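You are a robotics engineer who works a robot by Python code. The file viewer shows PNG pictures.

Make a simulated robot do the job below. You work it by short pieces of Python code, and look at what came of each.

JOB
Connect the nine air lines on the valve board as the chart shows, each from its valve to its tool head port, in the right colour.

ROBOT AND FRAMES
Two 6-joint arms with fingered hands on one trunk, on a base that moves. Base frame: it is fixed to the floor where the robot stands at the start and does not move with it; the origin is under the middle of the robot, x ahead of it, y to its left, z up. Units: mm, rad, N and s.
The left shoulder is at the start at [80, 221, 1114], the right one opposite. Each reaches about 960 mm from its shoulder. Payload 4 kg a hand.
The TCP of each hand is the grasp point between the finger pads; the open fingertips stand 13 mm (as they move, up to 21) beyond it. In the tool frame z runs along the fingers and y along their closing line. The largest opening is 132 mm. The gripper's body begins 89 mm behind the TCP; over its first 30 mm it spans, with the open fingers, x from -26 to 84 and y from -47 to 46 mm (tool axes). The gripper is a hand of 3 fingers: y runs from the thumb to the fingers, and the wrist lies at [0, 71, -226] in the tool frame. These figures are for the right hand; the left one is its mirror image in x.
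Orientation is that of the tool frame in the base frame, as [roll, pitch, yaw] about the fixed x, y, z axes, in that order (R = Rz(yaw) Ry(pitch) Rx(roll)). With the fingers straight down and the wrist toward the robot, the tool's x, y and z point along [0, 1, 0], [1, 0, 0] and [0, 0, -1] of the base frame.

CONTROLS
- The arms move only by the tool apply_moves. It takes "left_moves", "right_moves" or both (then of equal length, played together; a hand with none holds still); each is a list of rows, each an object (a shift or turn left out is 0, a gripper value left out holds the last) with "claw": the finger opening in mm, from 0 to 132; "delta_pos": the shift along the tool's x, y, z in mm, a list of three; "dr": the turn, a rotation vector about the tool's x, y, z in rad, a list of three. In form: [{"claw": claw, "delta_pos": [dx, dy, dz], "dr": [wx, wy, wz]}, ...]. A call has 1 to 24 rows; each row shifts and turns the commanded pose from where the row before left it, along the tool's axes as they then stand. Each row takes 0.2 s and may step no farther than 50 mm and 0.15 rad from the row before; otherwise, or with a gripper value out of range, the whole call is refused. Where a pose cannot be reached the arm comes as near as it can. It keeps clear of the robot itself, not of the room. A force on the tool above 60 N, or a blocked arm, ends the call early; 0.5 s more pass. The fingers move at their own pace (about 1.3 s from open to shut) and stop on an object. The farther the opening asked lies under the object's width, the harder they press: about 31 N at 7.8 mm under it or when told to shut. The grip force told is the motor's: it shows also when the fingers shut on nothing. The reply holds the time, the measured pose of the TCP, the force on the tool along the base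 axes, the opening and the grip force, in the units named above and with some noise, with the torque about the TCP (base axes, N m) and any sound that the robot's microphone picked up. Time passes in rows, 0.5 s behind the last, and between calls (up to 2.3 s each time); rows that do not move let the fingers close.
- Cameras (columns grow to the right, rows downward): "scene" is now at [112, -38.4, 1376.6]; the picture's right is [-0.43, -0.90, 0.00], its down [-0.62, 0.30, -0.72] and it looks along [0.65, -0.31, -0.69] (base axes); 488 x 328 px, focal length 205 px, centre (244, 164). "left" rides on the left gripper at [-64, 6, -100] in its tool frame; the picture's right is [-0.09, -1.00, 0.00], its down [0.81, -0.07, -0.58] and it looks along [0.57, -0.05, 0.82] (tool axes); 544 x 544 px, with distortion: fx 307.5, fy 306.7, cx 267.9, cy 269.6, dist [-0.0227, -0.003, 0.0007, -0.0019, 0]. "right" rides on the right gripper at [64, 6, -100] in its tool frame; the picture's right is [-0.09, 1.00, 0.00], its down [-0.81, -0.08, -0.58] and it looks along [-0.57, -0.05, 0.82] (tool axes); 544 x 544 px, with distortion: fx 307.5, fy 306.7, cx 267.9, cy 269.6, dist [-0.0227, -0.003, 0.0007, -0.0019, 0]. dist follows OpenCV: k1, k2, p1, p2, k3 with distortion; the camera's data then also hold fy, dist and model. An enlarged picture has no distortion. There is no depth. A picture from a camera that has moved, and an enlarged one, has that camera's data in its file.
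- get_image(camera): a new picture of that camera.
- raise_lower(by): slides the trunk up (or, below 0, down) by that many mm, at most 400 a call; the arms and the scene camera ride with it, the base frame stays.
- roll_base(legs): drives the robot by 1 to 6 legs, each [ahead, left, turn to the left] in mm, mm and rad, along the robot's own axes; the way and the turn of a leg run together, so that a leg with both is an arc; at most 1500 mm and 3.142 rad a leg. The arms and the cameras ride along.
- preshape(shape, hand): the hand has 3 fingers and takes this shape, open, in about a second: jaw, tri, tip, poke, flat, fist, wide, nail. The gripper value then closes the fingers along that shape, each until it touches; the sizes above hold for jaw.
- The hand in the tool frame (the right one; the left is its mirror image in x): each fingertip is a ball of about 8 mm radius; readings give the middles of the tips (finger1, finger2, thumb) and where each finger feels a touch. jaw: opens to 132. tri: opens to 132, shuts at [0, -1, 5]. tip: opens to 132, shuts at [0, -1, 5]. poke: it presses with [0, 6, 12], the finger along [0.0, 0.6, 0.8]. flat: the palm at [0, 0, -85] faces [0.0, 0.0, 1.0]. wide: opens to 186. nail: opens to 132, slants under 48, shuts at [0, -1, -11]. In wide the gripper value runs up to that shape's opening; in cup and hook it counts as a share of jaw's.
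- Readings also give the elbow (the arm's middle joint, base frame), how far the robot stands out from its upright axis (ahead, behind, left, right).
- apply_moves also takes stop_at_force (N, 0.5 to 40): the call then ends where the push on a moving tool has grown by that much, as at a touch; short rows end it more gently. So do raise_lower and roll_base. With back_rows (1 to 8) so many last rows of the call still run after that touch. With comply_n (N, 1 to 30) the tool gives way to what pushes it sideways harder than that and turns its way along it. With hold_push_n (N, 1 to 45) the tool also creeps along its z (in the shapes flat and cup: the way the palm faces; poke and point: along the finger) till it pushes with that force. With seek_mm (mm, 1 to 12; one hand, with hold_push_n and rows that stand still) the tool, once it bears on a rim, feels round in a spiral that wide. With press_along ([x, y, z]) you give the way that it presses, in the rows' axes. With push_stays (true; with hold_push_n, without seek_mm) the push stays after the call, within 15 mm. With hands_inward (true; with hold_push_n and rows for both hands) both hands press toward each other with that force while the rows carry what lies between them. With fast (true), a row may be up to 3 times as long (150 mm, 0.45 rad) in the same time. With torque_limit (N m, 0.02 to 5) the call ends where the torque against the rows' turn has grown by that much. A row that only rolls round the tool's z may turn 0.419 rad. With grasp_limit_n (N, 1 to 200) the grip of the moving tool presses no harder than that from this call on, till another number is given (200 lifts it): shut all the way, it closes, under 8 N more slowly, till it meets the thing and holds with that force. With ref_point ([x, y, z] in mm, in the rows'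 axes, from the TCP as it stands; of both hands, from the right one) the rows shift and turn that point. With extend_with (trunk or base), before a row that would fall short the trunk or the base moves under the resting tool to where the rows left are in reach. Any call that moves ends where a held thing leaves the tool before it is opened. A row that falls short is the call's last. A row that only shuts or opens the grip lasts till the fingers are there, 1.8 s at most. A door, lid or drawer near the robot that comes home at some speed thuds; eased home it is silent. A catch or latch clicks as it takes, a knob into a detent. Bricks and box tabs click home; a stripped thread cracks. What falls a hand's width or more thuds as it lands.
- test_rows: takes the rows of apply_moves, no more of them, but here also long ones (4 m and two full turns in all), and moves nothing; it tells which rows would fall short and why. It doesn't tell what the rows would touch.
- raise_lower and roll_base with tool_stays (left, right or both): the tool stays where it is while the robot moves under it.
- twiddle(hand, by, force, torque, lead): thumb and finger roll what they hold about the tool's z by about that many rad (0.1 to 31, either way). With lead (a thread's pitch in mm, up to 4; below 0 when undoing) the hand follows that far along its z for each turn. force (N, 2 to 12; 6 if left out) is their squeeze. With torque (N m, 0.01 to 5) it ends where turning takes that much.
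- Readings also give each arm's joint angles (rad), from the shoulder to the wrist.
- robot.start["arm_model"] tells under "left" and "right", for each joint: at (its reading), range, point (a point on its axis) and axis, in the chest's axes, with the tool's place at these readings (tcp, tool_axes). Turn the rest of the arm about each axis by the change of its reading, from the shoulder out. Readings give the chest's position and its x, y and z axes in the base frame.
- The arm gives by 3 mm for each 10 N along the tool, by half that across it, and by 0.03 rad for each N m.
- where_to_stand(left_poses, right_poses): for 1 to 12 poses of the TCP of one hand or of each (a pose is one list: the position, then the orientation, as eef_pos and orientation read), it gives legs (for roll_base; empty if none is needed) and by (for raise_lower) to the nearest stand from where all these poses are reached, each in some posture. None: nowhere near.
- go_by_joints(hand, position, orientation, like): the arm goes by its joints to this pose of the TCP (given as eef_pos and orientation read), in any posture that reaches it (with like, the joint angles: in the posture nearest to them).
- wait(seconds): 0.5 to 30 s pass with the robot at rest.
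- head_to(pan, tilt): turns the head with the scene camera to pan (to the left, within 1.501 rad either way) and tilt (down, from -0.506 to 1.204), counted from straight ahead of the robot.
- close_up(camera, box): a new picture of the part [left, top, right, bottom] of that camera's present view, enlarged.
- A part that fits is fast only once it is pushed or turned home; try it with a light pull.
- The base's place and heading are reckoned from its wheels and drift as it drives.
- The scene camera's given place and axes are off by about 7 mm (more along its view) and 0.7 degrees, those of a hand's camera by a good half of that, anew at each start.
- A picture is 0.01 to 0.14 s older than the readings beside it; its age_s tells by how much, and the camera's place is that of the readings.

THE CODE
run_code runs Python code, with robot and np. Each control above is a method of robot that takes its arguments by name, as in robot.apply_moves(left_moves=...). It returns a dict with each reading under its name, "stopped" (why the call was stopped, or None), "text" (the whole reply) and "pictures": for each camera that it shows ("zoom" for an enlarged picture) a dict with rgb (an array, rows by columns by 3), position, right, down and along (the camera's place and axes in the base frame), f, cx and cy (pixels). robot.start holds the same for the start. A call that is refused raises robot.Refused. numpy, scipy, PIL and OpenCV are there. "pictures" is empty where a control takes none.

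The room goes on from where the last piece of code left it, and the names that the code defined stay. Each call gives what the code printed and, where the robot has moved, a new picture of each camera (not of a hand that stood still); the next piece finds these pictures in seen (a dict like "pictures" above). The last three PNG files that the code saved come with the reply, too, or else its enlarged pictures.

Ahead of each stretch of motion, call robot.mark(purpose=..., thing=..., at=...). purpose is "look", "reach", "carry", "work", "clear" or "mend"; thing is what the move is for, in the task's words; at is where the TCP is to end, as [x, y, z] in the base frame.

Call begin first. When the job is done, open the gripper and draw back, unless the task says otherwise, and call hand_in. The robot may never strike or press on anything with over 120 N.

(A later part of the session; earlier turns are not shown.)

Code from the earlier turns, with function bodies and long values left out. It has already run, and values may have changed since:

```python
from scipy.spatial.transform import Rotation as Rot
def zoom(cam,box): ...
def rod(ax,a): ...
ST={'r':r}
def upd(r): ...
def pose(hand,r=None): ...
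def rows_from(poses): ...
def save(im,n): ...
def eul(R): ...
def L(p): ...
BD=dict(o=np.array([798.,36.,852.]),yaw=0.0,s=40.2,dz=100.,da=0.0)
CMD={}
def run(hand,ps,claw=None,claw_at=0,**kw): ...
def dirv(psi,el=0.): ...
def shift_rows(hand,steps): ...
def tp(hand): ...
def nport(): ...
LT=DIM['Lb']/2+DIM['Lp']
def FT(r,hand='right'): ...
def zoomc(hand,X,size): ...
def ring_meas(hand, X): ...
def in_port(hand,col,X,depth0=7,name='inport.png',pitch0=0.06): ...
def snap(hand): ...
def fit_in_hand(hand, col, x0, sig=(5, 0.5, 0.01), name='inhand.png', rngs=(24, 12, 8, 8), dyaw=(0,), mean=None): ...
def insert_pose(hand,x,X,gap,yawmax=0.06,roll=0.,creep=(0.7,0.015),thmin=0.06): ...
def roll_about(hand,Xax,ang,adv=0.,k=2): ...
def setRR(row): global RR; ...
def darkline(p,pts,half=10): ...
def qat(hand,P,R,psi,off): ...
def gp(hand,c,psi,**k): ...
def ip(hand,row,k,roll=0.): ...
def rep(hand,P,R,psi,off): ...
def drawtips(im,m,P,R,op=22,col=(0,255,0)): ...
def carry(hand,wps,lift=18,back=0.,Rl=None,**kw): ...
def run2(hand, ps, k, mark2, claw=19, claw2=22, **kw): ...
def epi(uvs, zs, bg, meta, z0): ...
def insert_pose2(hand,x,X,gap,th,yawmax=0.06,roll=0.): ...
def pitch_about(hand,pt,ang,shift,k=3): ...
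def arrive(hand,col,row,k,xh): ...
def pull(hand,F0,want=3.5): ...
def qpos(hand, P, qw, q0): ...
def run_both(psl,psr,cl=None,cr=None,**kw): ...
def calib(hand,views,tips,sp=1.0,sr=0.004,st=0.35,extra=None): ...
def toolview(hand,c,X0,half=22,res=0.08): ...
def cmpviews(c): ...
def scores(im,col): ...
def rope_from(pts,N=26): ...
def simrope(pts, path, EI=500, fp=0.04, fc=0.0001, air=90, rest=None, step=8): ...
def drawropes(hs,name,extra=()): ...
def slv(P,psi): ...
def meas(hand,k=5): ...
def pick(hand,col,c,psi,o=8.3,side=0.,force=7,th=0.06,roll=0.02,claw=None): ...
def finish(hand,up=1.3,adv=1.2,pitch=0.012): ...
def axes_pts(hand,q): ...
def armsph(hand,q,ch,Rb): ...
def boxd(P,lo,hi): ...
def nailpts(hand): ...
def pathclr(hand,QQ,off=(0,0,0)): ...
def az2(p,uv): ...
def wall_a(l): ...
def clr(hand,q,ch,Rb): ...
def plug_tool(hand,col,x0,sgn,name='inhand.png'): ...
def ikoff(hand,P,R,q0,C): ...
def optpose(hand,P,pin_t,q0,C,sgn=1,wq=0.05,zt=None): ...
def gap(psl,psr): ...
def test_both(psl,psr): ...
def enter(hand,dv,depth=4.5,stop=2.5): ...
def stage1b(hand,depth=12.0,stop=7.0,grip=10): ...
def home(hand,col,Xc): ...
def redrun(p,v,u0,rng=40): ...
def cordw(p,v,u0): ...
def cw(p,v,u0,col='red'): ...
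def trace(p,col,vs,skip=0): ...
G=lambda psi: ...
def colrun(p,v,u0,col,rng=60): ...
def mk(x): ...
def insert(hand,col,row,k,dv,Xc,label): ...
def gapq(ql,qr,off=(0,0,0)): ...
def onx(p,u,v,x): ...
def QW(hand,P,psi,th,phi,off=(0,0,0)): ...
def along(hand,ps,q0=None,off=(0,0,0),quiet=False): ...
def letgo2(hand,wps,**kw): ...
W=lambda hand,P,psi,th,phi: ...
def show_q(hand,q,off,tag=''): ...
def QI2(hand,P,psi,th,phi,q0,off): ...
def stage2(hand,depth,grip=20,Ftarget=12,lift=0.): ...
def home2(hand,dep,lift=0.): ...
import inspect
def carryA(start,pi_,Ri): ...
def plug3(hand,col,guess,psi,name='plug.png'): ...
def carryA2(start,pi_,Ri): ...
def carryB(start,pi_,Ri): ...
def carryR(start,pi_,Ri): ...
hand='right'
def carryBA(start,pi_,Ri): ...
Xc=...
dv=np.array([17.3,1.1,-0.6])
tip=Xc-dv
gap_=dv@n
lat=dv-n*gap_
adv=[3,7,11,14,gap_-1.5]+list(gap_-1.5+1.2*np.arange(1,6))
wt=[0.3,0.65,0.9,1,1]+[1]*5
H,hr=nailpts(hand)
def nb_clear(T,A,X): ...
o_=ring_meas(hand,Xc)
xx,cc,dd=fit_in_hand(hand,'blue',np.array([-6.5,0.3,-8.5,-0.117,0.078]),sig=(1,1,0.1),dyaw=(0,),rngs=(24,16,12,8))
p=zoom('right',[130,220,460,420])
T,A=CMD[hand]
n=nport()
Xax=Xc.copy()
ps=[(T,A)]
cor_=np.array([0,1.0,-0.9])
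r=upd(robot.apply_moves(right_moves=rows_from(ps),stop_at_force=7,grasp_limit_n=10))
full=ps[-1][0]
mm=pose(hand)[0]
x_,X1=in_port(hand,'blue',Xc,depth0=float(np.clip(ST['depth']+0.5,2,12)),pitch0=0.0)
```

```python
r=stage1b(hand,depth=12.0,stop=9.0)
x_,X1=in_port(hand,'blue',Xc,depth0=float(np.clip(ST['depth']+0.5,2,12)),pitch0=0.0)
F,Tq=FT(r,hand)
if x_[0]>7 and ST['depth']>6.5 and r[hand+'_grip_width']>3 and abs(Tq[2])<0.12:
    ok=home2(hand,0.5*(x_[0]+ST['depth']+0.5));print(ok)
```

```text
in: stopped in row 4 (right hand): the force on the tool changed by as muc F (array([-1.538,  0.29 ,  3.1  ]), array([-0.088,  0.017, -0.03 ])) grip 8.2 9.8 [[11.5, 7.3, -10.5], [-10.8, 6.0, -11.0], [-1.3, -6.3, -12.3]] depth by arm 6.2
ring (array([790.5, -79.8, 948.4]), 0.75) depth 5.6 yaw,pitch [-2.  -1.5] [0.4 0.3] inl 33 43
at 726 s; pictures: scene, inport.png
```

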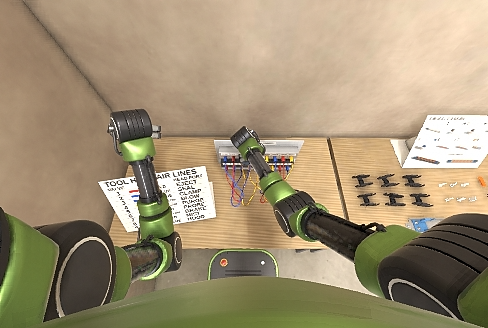

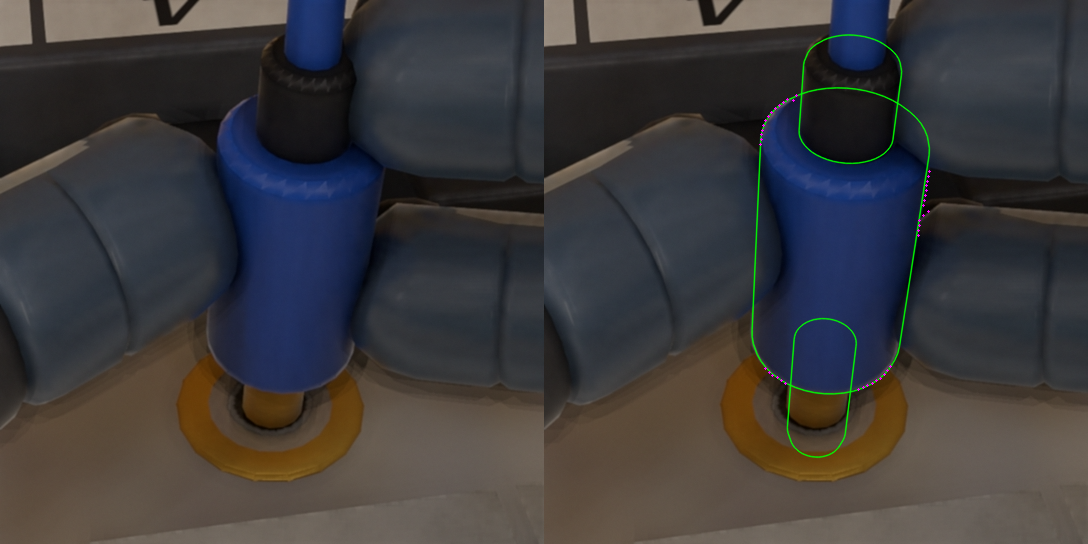

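```python
T,A=CMD[hand];n=nport()
xx,cc,dd=fit_in_hand(hand,'blue',np.array([-6.3,0.3,-8.5,-0.125,0.078]),sig=(2,2,0.1),dyaw=(0,),rngs=(24,16,12,8))
Cw=T+A@cc;print('plug centre',Cw,'dir',A@dd,'depth',(Cw+A@dd*LT-X1)@n)
xs=np.array([-7.6,0.4,-6.0,-0.055,0.065])
Xr=np.array([790.5,-79.8,948.8])
Pn,Rn=insert_pose(hand,xs,Xr,-5.6,roll=0.135,creep=(0,0),thmin=0.06)
print('now',T,'new',Pn,'d',Pn-T,'rot',Rot.from_matrix(Rn@A.T).as_rotvec(),'plug centre new',Pn+Rn@xs[:3],pose(hand)[0])
p=zoom('right',[130,220,460,420]);save(p['rgb'],'z2.png')
```

```text
in hand [-6.   0.7 -8.4] yaw -8.8 el 5.4 tip [-33.5  -3.6  -5.8] inl 99 of 107 0.25
plug centre [767.703 -78.872 949.622] dir [ 0.999 -0.037 -0.031] depth 5.184132962084911
now [762.457 -78.751 940.715] new [760.929 -79.632 942.326] d [-1.529 -0.881  1.611] rot [-0.026  0.015 -0.056] plug centre new [768.1   -79.722 948.844] [762.456 -78.586 941.6  ]
at 726 s; pictures: inhand.png, z2.png
```

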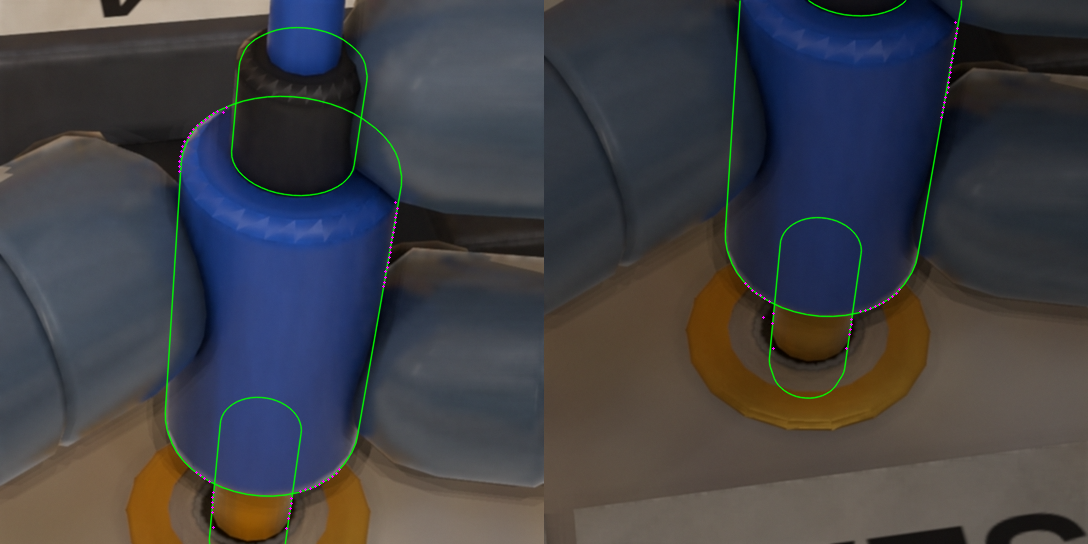

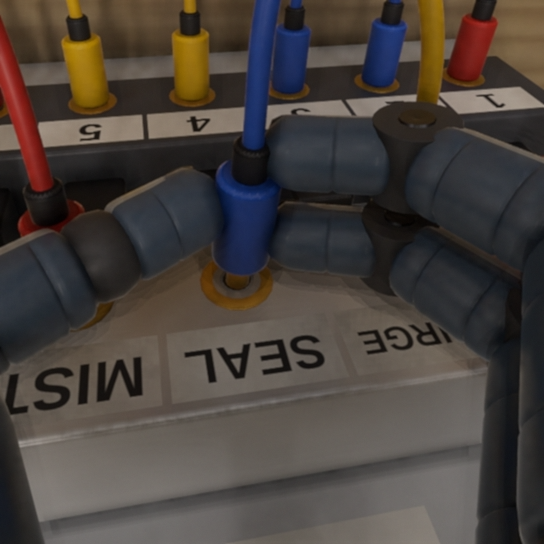

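```python
robot.mark(purpose='mend',thing='blue line plug in SEAL port (pinch higher to clear the neighbours)',at=L(Pn))
T,A=CMD[hand];P1=np.array([761.0,-79.6,941.8]);rv=Rot.from_matrix(A.T@Rn).as_rotvec()
ps=[(T,A)]+[(T+(P1-T)*u,A@Rot.from_rotvec(rv*u).as_matrix()) for u in(0.15,0.6,1.0)]
r=run(hand,ps,claw=13.5);CMD[hand]=ps[-1]
print(FT(r,hand),r['right_grip_width'],r.get('right_touch'),pose(hand)[0])
xx,cc,dd=fit_in_hand(hand,'blue',np.array([-7.4,0.4,-6.0,-0.06,0.04]),sig=(2,2,0.1),dyaw=(0,),rngs=(24,16,12,8))
x_,X1=in_port(hand,'blue',Xc,depth0=5.3,pitch0=0.02)
```

```text
(array([-0.137,  0.481,  2.5  ]), array([-0.038, -0.011,  0.   ])) 14.8 [None, [-11.3, 37.7, -7.6], [-2.0, -38.7, -18.3]] [760.161 -78.926 941.1  ]
in hand [-7.   1.  -4.5] yaw -4.9 el 4.6 tip [-34.8  -1.4  -2.2] inl 185 of 234 0.71
ring (array([790.5, -80.3, 948.6]), 0.81) depth 4.9 yaw,pitch [-2.7  5.9] [ 0.6 -0. ] inl 74 88
at 727 s; pictures: scene, right, inhand.png, inport.png
```

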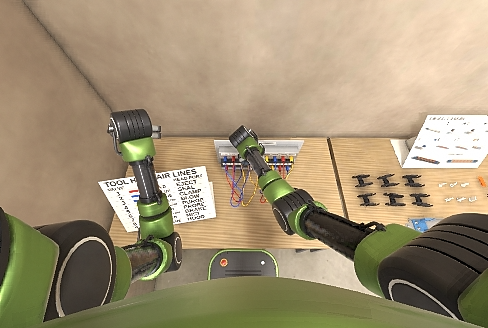

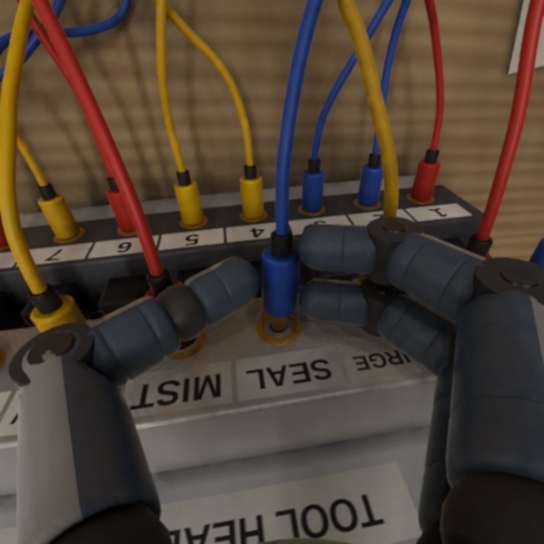

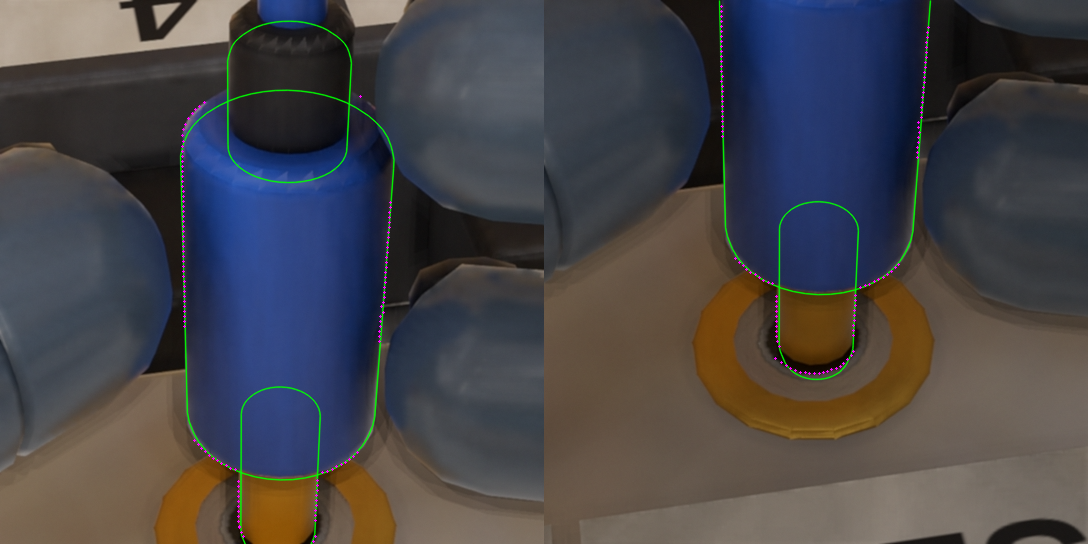

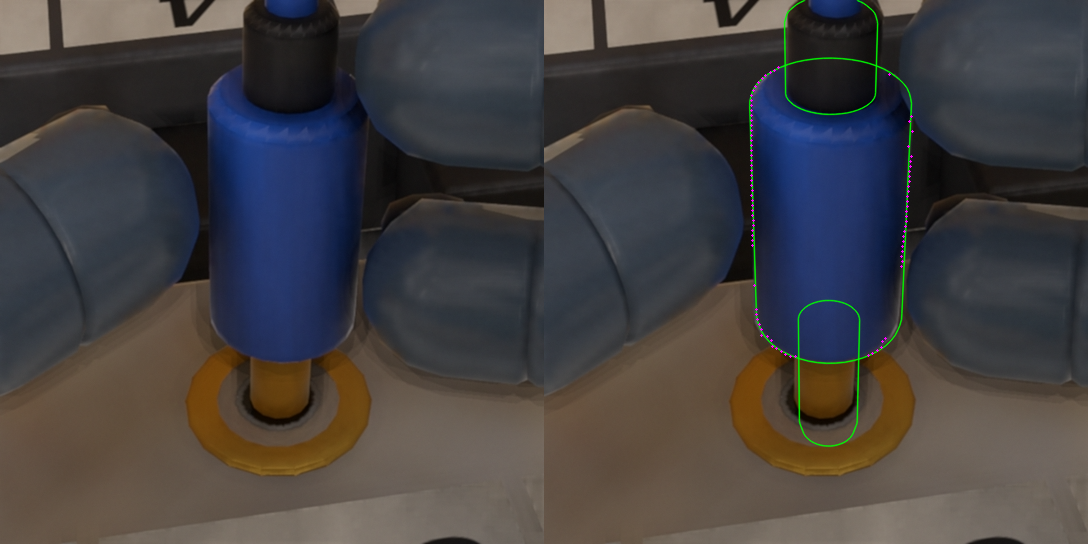

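```python
rows=shift_rows(hand,[[0,0.3,-1.6]]);rows[0]['claw']=0
r=upd(robot.apply_moves(right_moves=rows+[{},{}],grasp_limit_n=8))
T,A=CMD[hand];CMD[hand]=(T+[0,0.3,-1.6],A)
print(FT(r,hand),r['right_grip_width'],r['right_gripper_force'],r.get('right_touch'),r['right_fingertips'],pose(hand)[0])
x_,X1=in_port(hand,'blue',Xc,depth0=5.0,pitch0=0.07)
T,A=CMD[hand];d_=dirv(BD['yaw']+x_[1],x_[2]);print('in hand',A.T@(X1+[0,x_[3],x_[4]]+d_*(x_[0]-LT)-T))
save(snap(hand),'snap.png')
```

```text
(array([-0.47 , -0.466,  4.68 ]), array([ 0.143, -0.063, -0.02 ])) 8.1 5.1 [[8.8, 4.8, -6.6], [-11.2, 37.5, -8.3], [-0.9, -6.8, -8.7]] [[11.7, 11.1, -11.4], [-12.3, 11.9, -10.4], [0.0, -12.8, -12.1]] [760.065 -78.954 940.   ]
ring (array([790.6, -80.5, 948.1]), 0.83) depth 4.0 yaw,pitch [-3.2  5. ] [ 0.1 -0. ] inl 37 43
in hand [-6.118  0.487 -5.344]
at 728 s; pictures: scene, right, inport.png, snap.png
```

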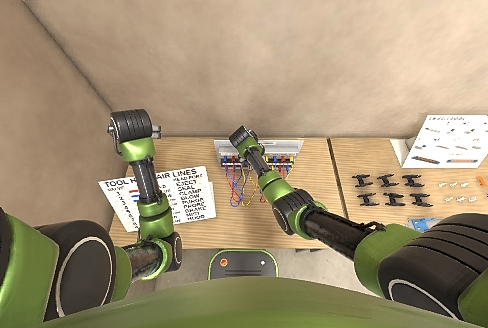

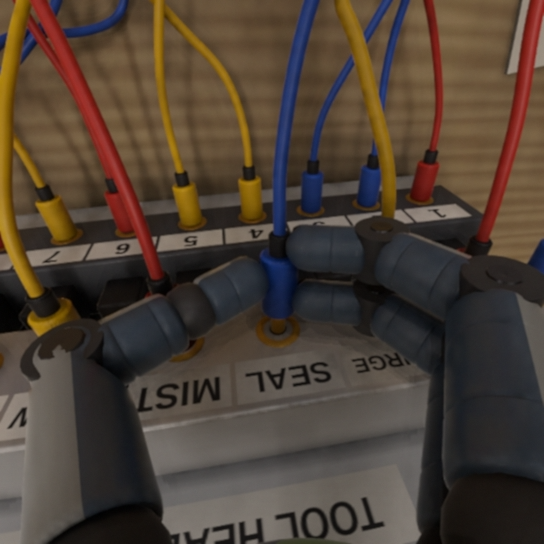

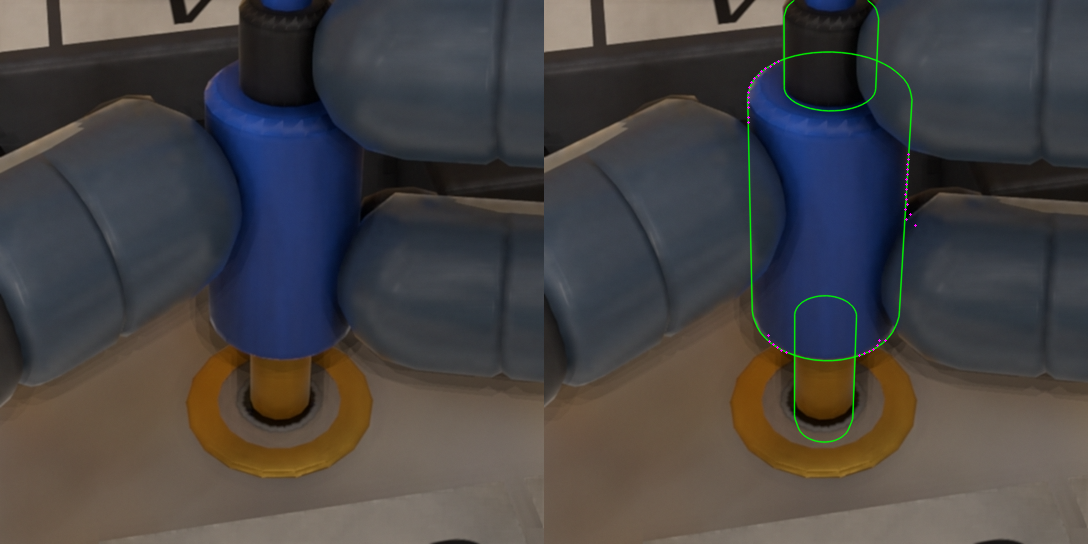

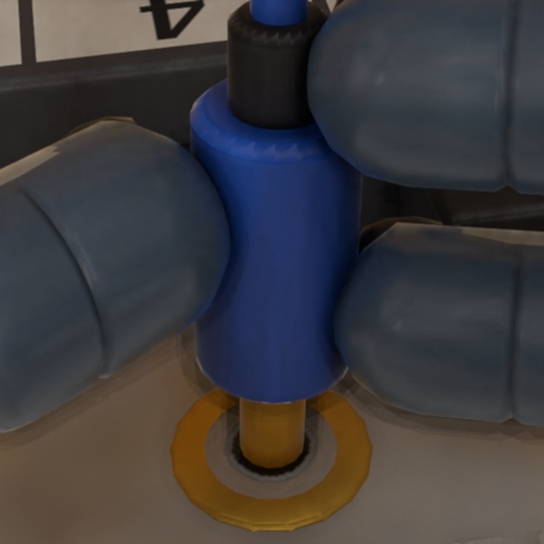

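```python
T,A=CMD[hand];n=nport()
steps=[n*0.3+[0,-0.4,1.9],n*1.2+[0,-0.4,1.2]]+[n*1.75+[0,0,0.1]]*4
r=upd(robot.apply_moves(right_moves=shift_rows(hand,steps),stop_at_force=12,grasp_limit_n=9))
full=T+np.sum(steps,0);mm=pose(hand)[0]
CMD[hand]=(full+n*((mm-full)@n),A) if r['stopped'] else (full,A);ST['depth']=(mm[0]-760.1)+4.3
print('in:',r['stopped'] and r['stopped'][:70],'F',FT(r,hand),'grip',r[hand+'_grip_width'],r[hand+'_gripper_force'],r.get(hand+'_touch'),'depth by arm',round(ST['depth'],1),mm)
x_,X1=in_port(hand,'blue',Xc,depth0=float(np.clip(ST['depth']+0.5,2,12)),pitch0=0.02)
F,Tq=FT(r,hand)
if x_[0]>7.5 and ST['depth']>7 and r[hand+'_grip_width']>5 and abs(Tq[2])<0.12:
    ok=home2(hand,0.5*(x_[0]+ST['depth']+0.5));print(ok)
```

```text
in: stopped in row 6 (right hand): the force on the tool changed by as muc F (array([-3.283,  0.21 ,  1.2  ]), array([ 0.008, -0.029,  0.02 ])) grip 7.9 4.8 [[7.3, 5.6, -5.1], [-11.4, 6.0, -8.1], [-1.7, -6.0, -9.2]] depth by arm 9.3 [765.147 -79.276 941.2  ]
ring (array([791. , -80.3, 950.7]), 0.72) depth 7.4 yaw,pitch [-1.8  2.3] [ 0.1 -0.1] inl 38 41
at 730 s; pictures: scene, right, inport.png
```

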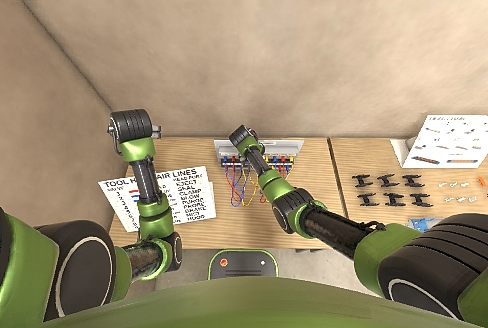

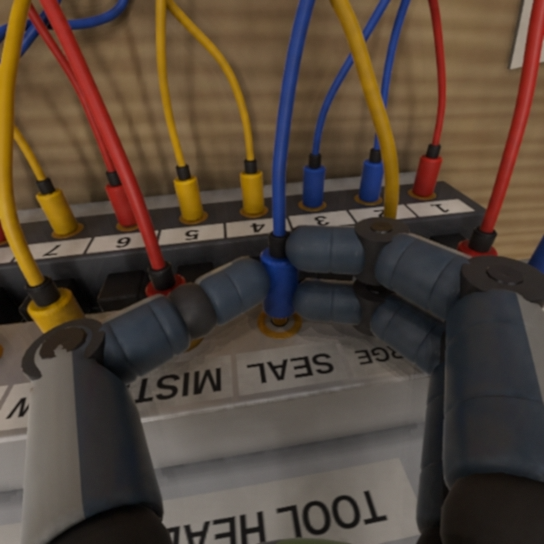

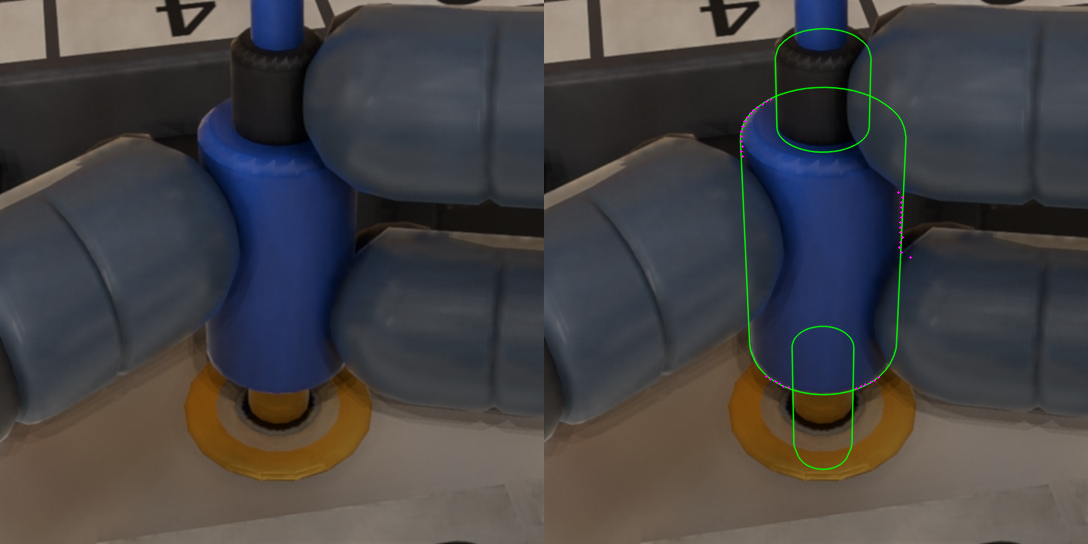

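```python
robot.mark(purpose='work',thing='blue line plug into SEAL port',at=L(Xc+[-19,0,-6]))
ok=home2(hand,7.4,lift=0.5);print(ok)
```

```text
home: [] stopped in row 7 (right hand): the force F (array([-5.536,  0.09 ,  1.7  ]), array([ 0.015, -0.017,  0.04 ])) grip 6.9 13.3 [[8.8, 5.0, -4.9], [-8.9, 5.4, -7.6], [-0.2, -5.3, -10.5]] [764.228 -80.089 941.504]
False
at 732 s; pictures: scene, snap.png
```

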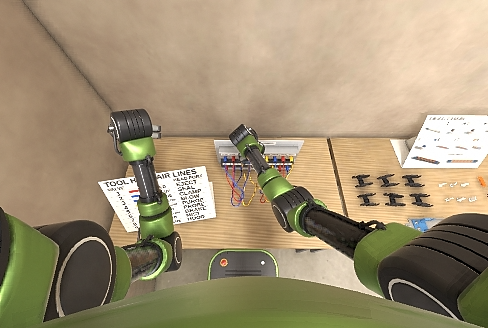

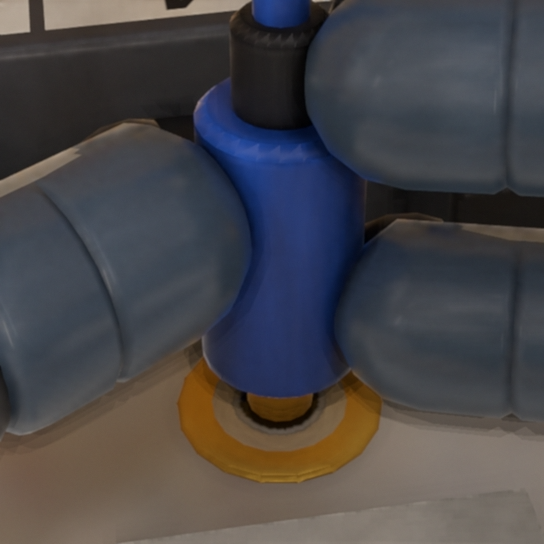

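```python
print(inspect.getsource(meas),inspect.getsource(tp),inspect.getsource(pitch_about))
print(ST['r']['text'])
pm,Rm=pose(hand);print('CMD',CMD[hand][0],'meas',pm,Rot.from_matrix(Rm@CMD[hand][1].T).as_rotvec())
CMD[hand]=(np.array([764.6,-79.9,941.5]),CMD[hand][1])
for i in range(2):
    x_,X1=in_port(hand,'blue',np.array([790.5,-80.3,947.2]),depth0=8,pitch0=0.03)
    T,A=CMD[hand];d_=dirv(BD['yaw']+x_[1],x_[2]);print('in hand',A.T@(X1+[0,x_[3],x_[4]]+d_*(x_[0]-LT)-T))
p=zoom('right',[100,190,500,430]);save(p['rgb'],'z2.png')
p=zoom('scene',[228,135,272,175]);save(p['rgb'],'z1.png')
```

```text
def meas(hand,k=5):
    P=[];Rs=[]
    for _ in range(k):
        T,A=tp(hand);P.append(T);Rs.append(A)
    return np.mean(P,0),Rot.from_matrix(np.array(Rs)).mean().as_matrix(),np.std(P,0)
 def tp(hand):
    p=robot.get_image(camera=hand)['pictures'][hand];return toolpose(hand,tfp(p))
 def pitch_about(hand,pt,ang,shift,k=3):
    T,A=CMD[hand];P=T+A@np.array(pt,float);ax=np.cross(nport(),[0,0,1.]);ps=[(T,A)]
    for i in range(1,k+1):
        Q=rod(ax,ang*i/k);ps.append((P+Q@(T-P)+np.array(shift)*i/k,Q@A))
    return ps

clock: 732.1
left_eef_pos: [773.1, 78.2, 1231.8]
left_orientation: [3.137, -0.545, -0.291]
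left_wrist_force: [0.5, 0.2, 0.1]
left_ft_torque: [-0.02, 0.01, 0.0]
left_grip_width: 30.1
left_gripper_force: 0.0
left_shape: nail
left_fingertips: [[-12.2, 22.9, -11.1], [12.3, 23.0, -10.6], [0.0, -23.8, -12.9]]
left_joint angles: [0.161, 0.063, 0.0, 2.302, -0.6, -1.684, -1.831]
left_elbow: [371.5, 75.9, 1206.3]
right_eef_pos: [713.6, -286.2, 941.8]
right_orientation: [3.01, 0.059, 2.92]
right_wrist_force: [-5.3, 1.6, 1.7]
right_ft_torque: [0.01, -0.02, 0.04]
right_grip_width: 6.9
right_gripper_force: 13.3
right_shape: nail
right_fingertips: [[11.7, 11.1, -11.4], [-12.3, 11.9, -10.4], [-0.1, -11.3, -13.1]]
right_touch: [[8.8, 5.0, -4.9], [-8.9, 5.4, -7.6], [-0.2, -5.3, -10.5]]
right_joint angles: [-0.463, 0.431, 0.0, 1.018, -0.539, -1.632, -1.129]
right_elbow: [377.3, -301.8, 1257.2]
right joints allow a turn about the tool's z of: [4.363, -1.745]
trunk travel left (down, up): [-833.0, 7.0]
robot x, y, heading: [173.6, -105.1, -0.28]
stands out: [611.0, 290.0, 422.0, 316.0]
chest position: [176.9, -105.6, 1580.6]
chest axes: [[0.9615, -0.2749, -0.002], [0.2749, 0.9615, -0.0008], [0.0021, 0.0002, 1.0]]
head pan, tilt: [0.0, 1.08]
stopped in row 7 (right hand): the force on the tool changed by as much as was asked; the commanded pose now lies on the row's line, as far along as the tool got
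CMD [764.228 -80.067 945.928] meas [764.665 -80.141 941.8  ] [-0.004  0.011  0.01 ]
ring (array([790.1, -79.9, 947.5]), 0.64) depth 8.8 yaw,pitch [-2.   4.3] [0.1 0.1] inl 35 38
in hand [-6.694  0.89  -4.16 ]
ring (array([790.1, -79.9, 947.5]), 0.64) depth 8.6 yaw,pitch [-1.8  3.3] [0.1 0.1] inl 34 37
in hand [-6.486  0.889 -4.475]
at 732 s; pictures: inport.png, z2.png, z1.png
```

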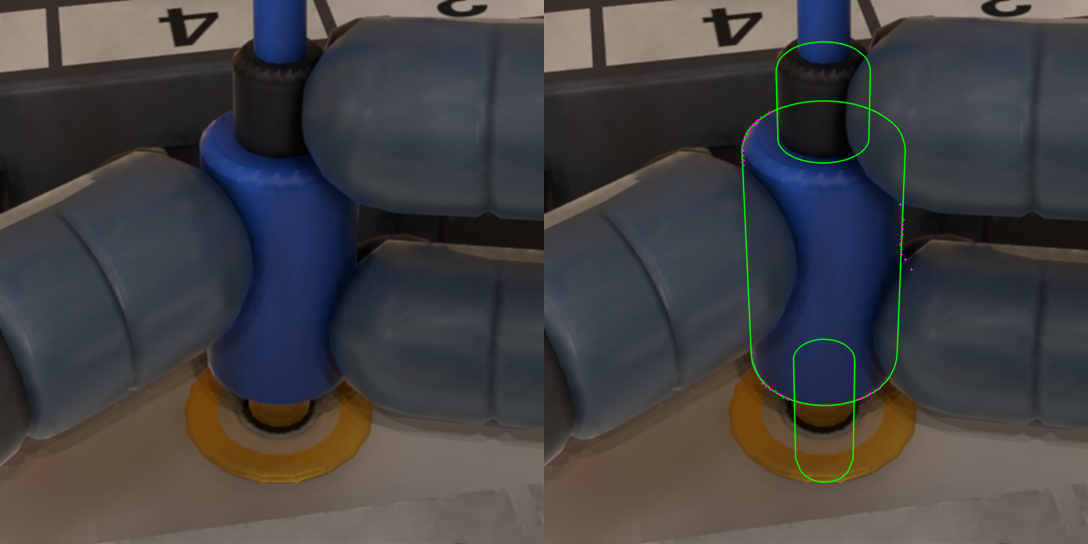

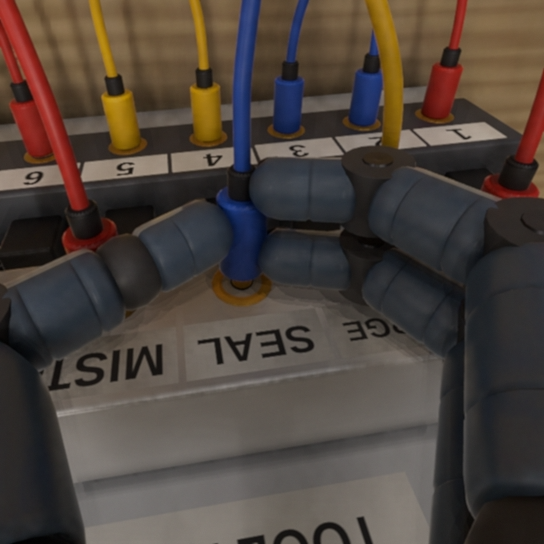

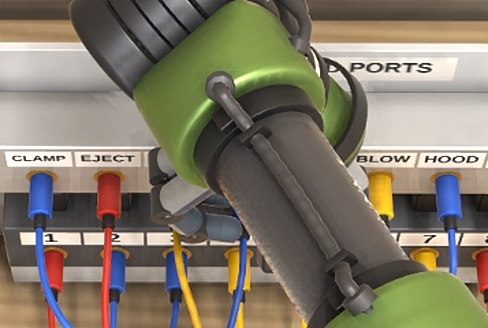

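```python
T,A=CMD[hand];n=nport()
steps=[-n*0.6+[0,-0.4,1.3],-n*0.2+[0,-0.3,1.0]]
r=upd(robot.apply_moves(right_moves=shift_rows(hand,steps)+[{},{}],grasp_limit_n=13))
CMD[hand]=(T+np.sum(steps,0),A)
print('F',FT(r,hand),'grip',r[hand+'_grip_width'],r[hand+'_gripper_force'],r.get(hand+'_touch'),pose(hand)[0],CMD[hand][0])
for i in range(2):
    x_,X1=in_port(hand,'blue',np.array([790.3,-80.0,947.4]),depth0=8.5,pitch0=0.02)
    T,A=CMD[hand];d_=dirv(BD['yaw']+x_[1],x_[2]);print('in hand',A.T@(X1+[0,x_[3],x_[4]]+d_*(x_[0]-LT)-T))
```

```text
F (array([-2.594,  0.822, -1.99 ]), array([-0.025,  0.014,  0.03 ])) grip 6.0 13.8 [[9.0, 5.0, -6.4], [-7.5, 5.8, -4.8], [-0.2, -5.0, -9.5]] [765.145 -80.732 944.7  ] [763.8   -80.608 943.8  ]
ring (array([789.9, -80.2, 946.5]), 0.58) depth 9.3 yaw,pitch [-1.   0.9] [0.  0.2] inl 26 33
in hand [-7.591  0.505 -1.949]
ring (array([789.9, -80.2, 946.4]), 0.58) depth 9.2 yaw,pitch [-1.   0.6] [0.  0.2] inl 24 34
in hand [-7.539  0.501 -2.009]
at 733 s; pictures: scene, inport.png
```

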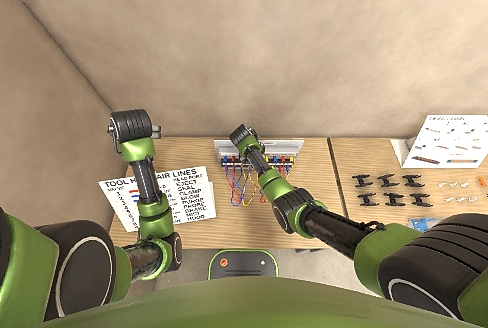

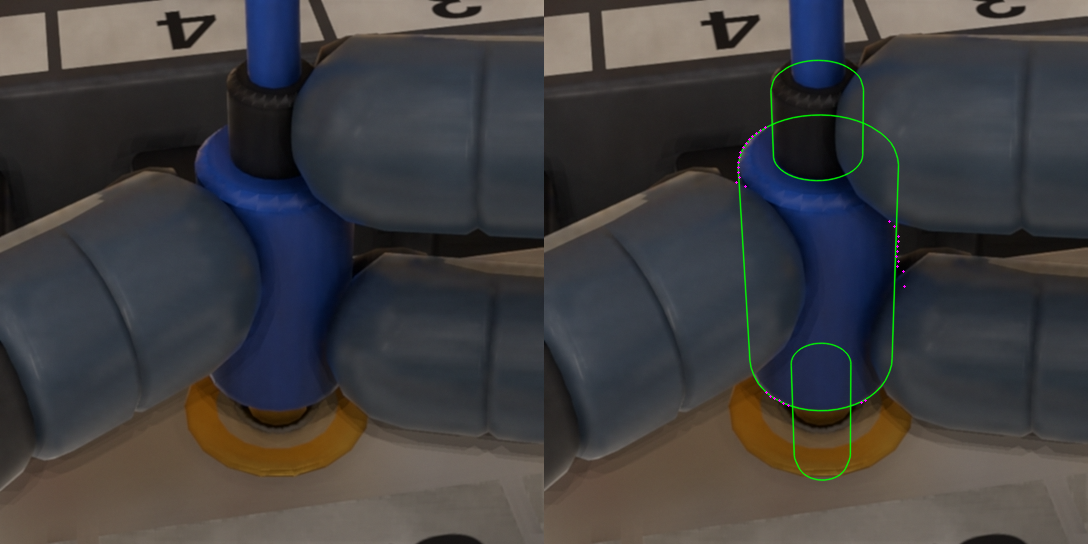

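```python
robot.mark(purpose='mend',thing='blue line plug in SEAL port (pinch deeper)',at=L([764,-80.3,939.5]))
ps=pitch_about(hand,[0,0,-8],0.025,[0,0.4,-4.2],k=2)
print('th before/after',np.degrees(CMD[hand][1][0,2]),np.degrees(ps[-1][1][0,2]))
rows=[{'claw':13.5}]+rows_from(ps)
r=upd(robot.apply_moves(right_moves=rows));CMD[hand]=ps[-1]
print('F',FT(r,hand),'grip',r[hand+'_grip_width'],r[hand+'_gripper_force'],r.get(hand+'_touch'),pose(hand)[0],CMD[hand][0])
def relp(dep,pitch=0.03):
    x_,X1=in_port(hand,'blue',np.array([790.1,-80.1,947.0]),depth0=dep,pitch0=pitch)
    T,A=CMD[hand];d_=dirv(BD['yaw']+x_[1],x_[2]);ih=A.T@(X1+[0,x_[3],x_[4]]+d_*(x_[0]-LT)-T);print('in hand',ih,'h',round(X1[2]-T[2],1));return x_,X1,ih
x_,X1,ih=relp(9)
```

```text
th before/after 3.638358096323563 5.052791066040151
F (array([0.537, 0.672, 1.2  ]), array([-0.047,  0.018,  0.02 ])) grip 13.4 0.0 [None, None, [0.9, -38.7, -18.3]] [765.311 -79.853 942.5  ] [763.998 -80.206 939.615]
ring (array([789.4, -80.7, 944.7]), 0.72) depth 9.5 yaw,pitch [-2.2  3.9] [0.3 0.2] inl 54 72
in hand [-7.27   0.463 -3.303] h 5.1
at 736 s; pictures: scene, right, inport.png
```

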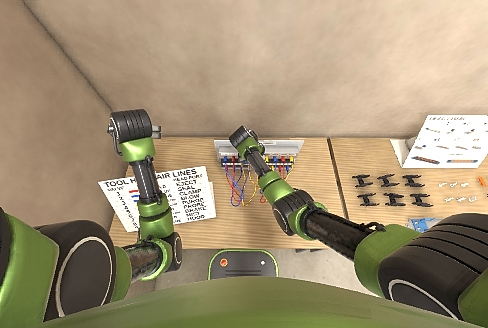

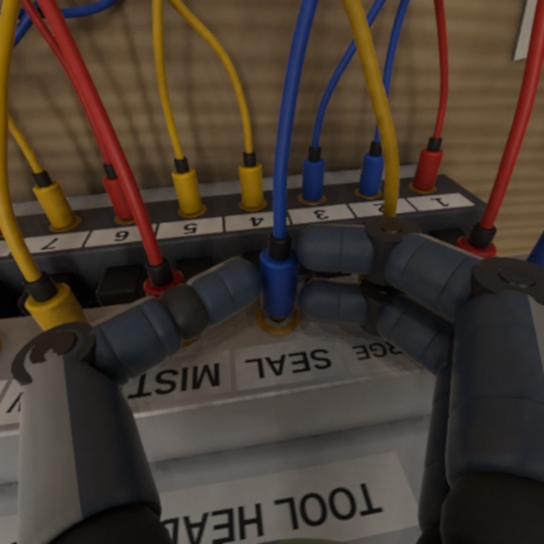

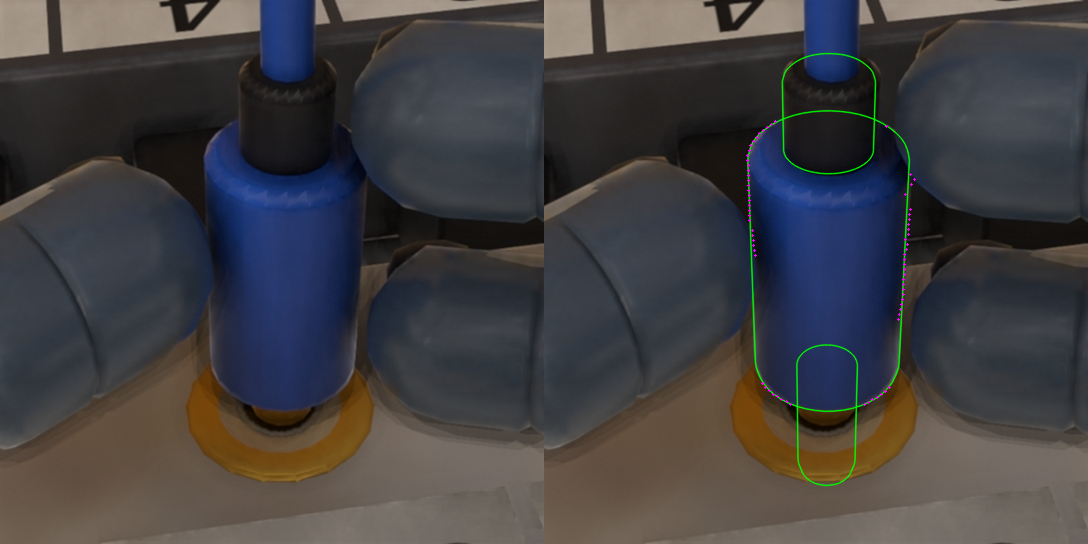

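```python
T,A=CMD[hand]
steps=[np.array([0,0.2,-0.9]),np.array([0,0.2,-1.9])]
rows=shift_rows(hand,steps);rows[0]['claw']=10.3
r=upd(robot.apply_moves(right_moves=rows+[{},{},{'claw':0},{}],grasp_limit_n=9))
CMD[hand]=(T+np.sum(steps,0),A)
print('F',FT(r,hand),'grip',r[hand+'_grip_width'],r[hand+'_gripper_force'],r.get(hand+'_touch'),pose(hand)[0],CMD[hand][0])
x_,X1,ih=relp(9.3,0.06)
```

```text
F (array([-0.481,  0.009,  3.61 ]), array([ 0.016, -0.058, -0.03 ])) grip 10.8 5.1 [[12.1, 4.8, -9.0], [-11.1, 5.6, -8.7], [0.2, -6.1, -9.9]] [765.38 -79.73 940.8 ] [763.998 -79.806 936.815]
ring (array([789.8, -79.9, 943.8]), 0.69) depth 9.1 yaw,pitch [-1.5  3.6] [0.2 0.1] inl 37 39
in hand [-7.438  0.826 -5.16 ] h 7.0
at 737 s; pictures: scene, inport.png
```

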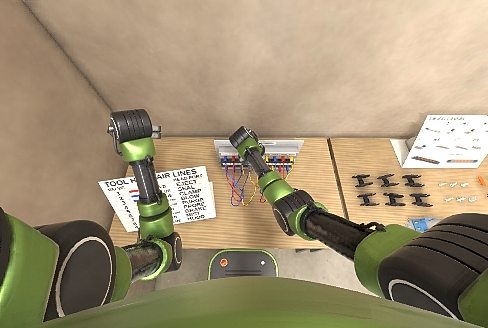

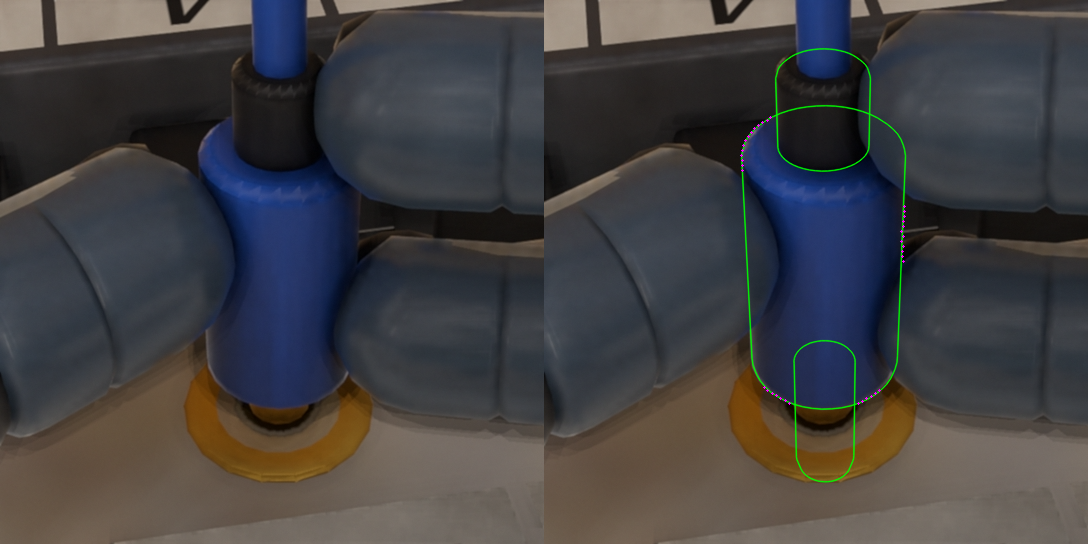

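```python
robot.mark(purpose='work',thing='blue line plug into SEAL port',at=L([771,-80,942]))
T,A=CMD[hand];n=nport()
steps=[n*0.2+[0,-0.3,1.5],n*1.2+[0,-0.2,0.9]]+[n*1.8+[0,0,0.22]]*6
rows=shift_rows(hand,steps);rows[0]['claw']=0
r=upd(robot.apply_moves(right_moves=rows+[{},{}],stop_at_force=22,grasp_limit_n=17))
full=T+np.sum(steps,0);mm=pose(hand)[0]
CMD[hand]=(full+n*((mm-full)@n),A) if r['stopped'] else (full,A)
ST['snap']='snap' in r['text']
print([l for l in r['text'].split('\n') if 'heard' in l],r['stopped'],'F',FT(r,hand),'grip',r[hand+'_grip_width'],r[hand+'_gripper_force'],r.get(hand+'_touch'),mm)
s1=snap(hand)
if ST['snap']:
    r=pull(hand,max(0,-FT(r,hand)[0]@n),want=5.0);s2=snap(hand);save(np.concatenate([s1,s2],1),'snap.png')
else:
    save(s1,'snap.png');x_,X1,ih=relp(11,0.02)
```

```text
[] None F (array([-9.342,  0.754,  2.61 ]), array([ 0.018, -0.099, -0.01 ])) grip 9.2 17.1 [[11.8, 7.5, -6.7], [-9.8, 6.5, -5.5], [-0.3, -5.1, -11.8]] [772.508 -80.302 942.8  ]
ring (array([790.1, -80.1, 947. ]), 0.36) depth 12.4 yaw,pitch [-0.4  2.3] [-0.2 -0.1] inl 40 48
in hand [ 1.147  0.709 -5.809] h 6.5
at 740 s; pictures: scene, right, snap.png, inport.png
```

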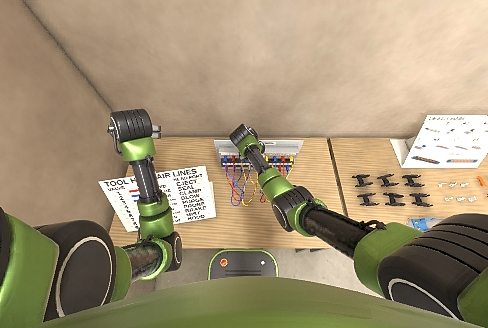

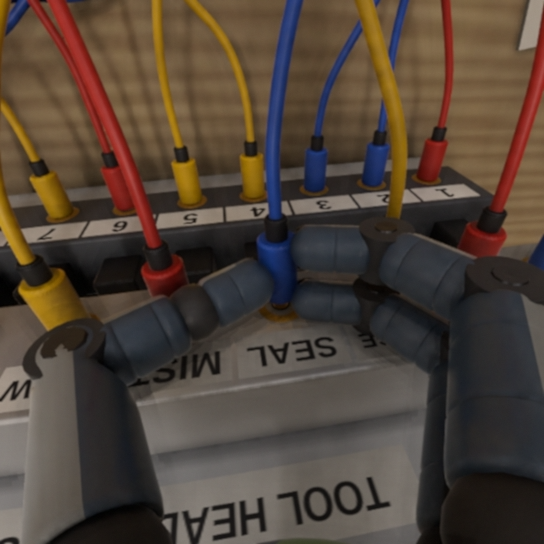

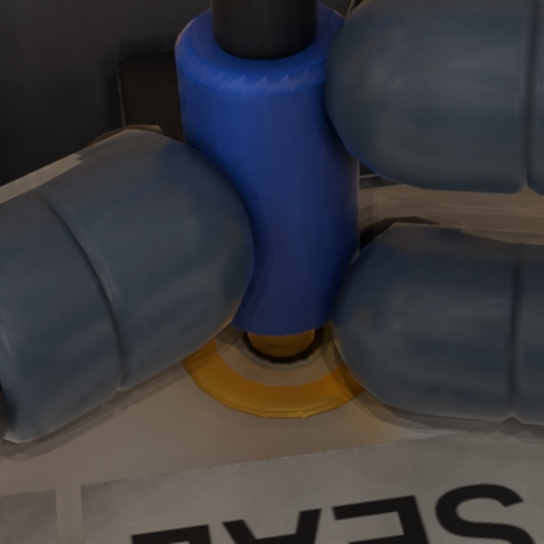

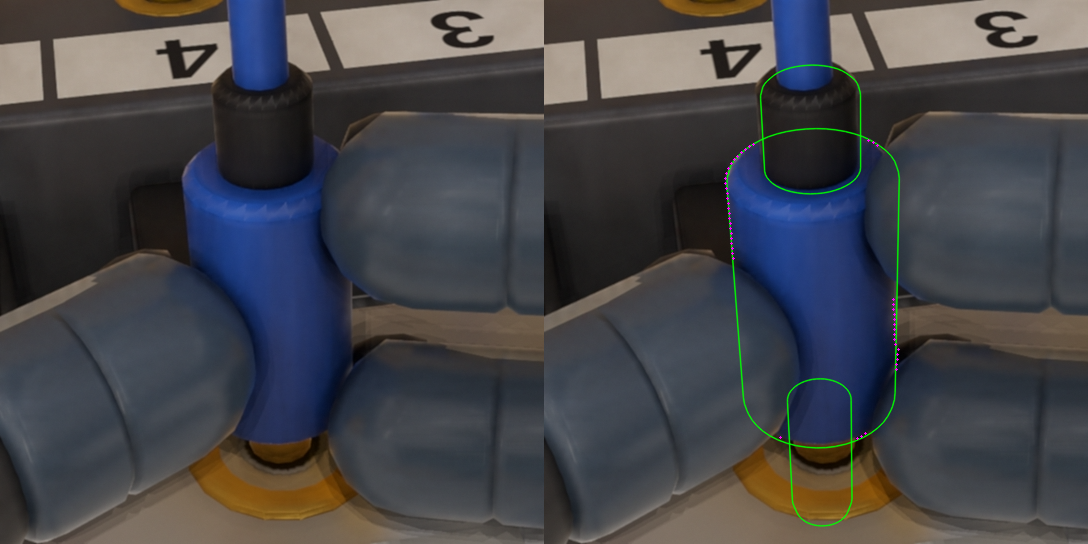

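```python
robot.mark(purpose='mend',thing='blue line plug in SEAL port (pinch at its shoulder again)',at=L([764,-80,940]))
T,A=CMD[hand];n=nport()
p1=[(T,A),(T-n*3.5+[0,0,-0.3],A),(T-n*4.7+[0,0,-0.3],A)]
CMD[hand]=p1[-1];p2=pitch_about(hand,[0,0,-8],0.02,-n*7.5+[0,0.3,-0.2],k=2)
rows=rows_from(p1+p2[1:]);rows[0]['claw']=14.0
rows.insert(2,{})
r=upd(robot.apply_moves(right_moves=rows));CMD[hand]=p2[-1]
print('F',FT(r,hand),'grip',r[hand+'_grip_width'],r[hand+'_gripper_force'],r.get(hand+'_touch'),pose(hand)[0],CMD[hand][0],np.degrees(CMD[hand][1][0,2]))
def relp(dep,pitch=0.03,z=945.0):
    x_,X1=in_port(hand,'blue',np.array([789.8,-80.1,z]),depth0=dep,pitch0=pitch)
    T,A=CMD[hand];d_=dirv(BD['yaw']+x_[1],x_[2]);ih=A.T@(X1+[0,x_[3],x_[4]]+d_*(x_[0]-LT)-T);print('in hand',ih,'h',round(X1[2]-T[2],1));return x_,X1,ih
x_,X1,ih=relp(9.3,0.06)
```

```text
F (array([-0.411,  0.715, -0.8  ]), array([-0.007, -0.012,  0.02 ])) grip 13.8 0.1 [None, None, [-0.2, -5.8, -9.7]] [764.46  -79.784 941.9  ] [764.155 -80.004 940.051] 6.182070413056515
ring (array([789.9, -79.7, 945.9]), 0.72) depth 9.5 yaw,pitch [-1.3  3.6] [-0.1 -0.1] inl 54 61
in hand [-7.776  0.545 -3.706] h 5.9
at 741 s; pictures: scene, right, inport.png
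```

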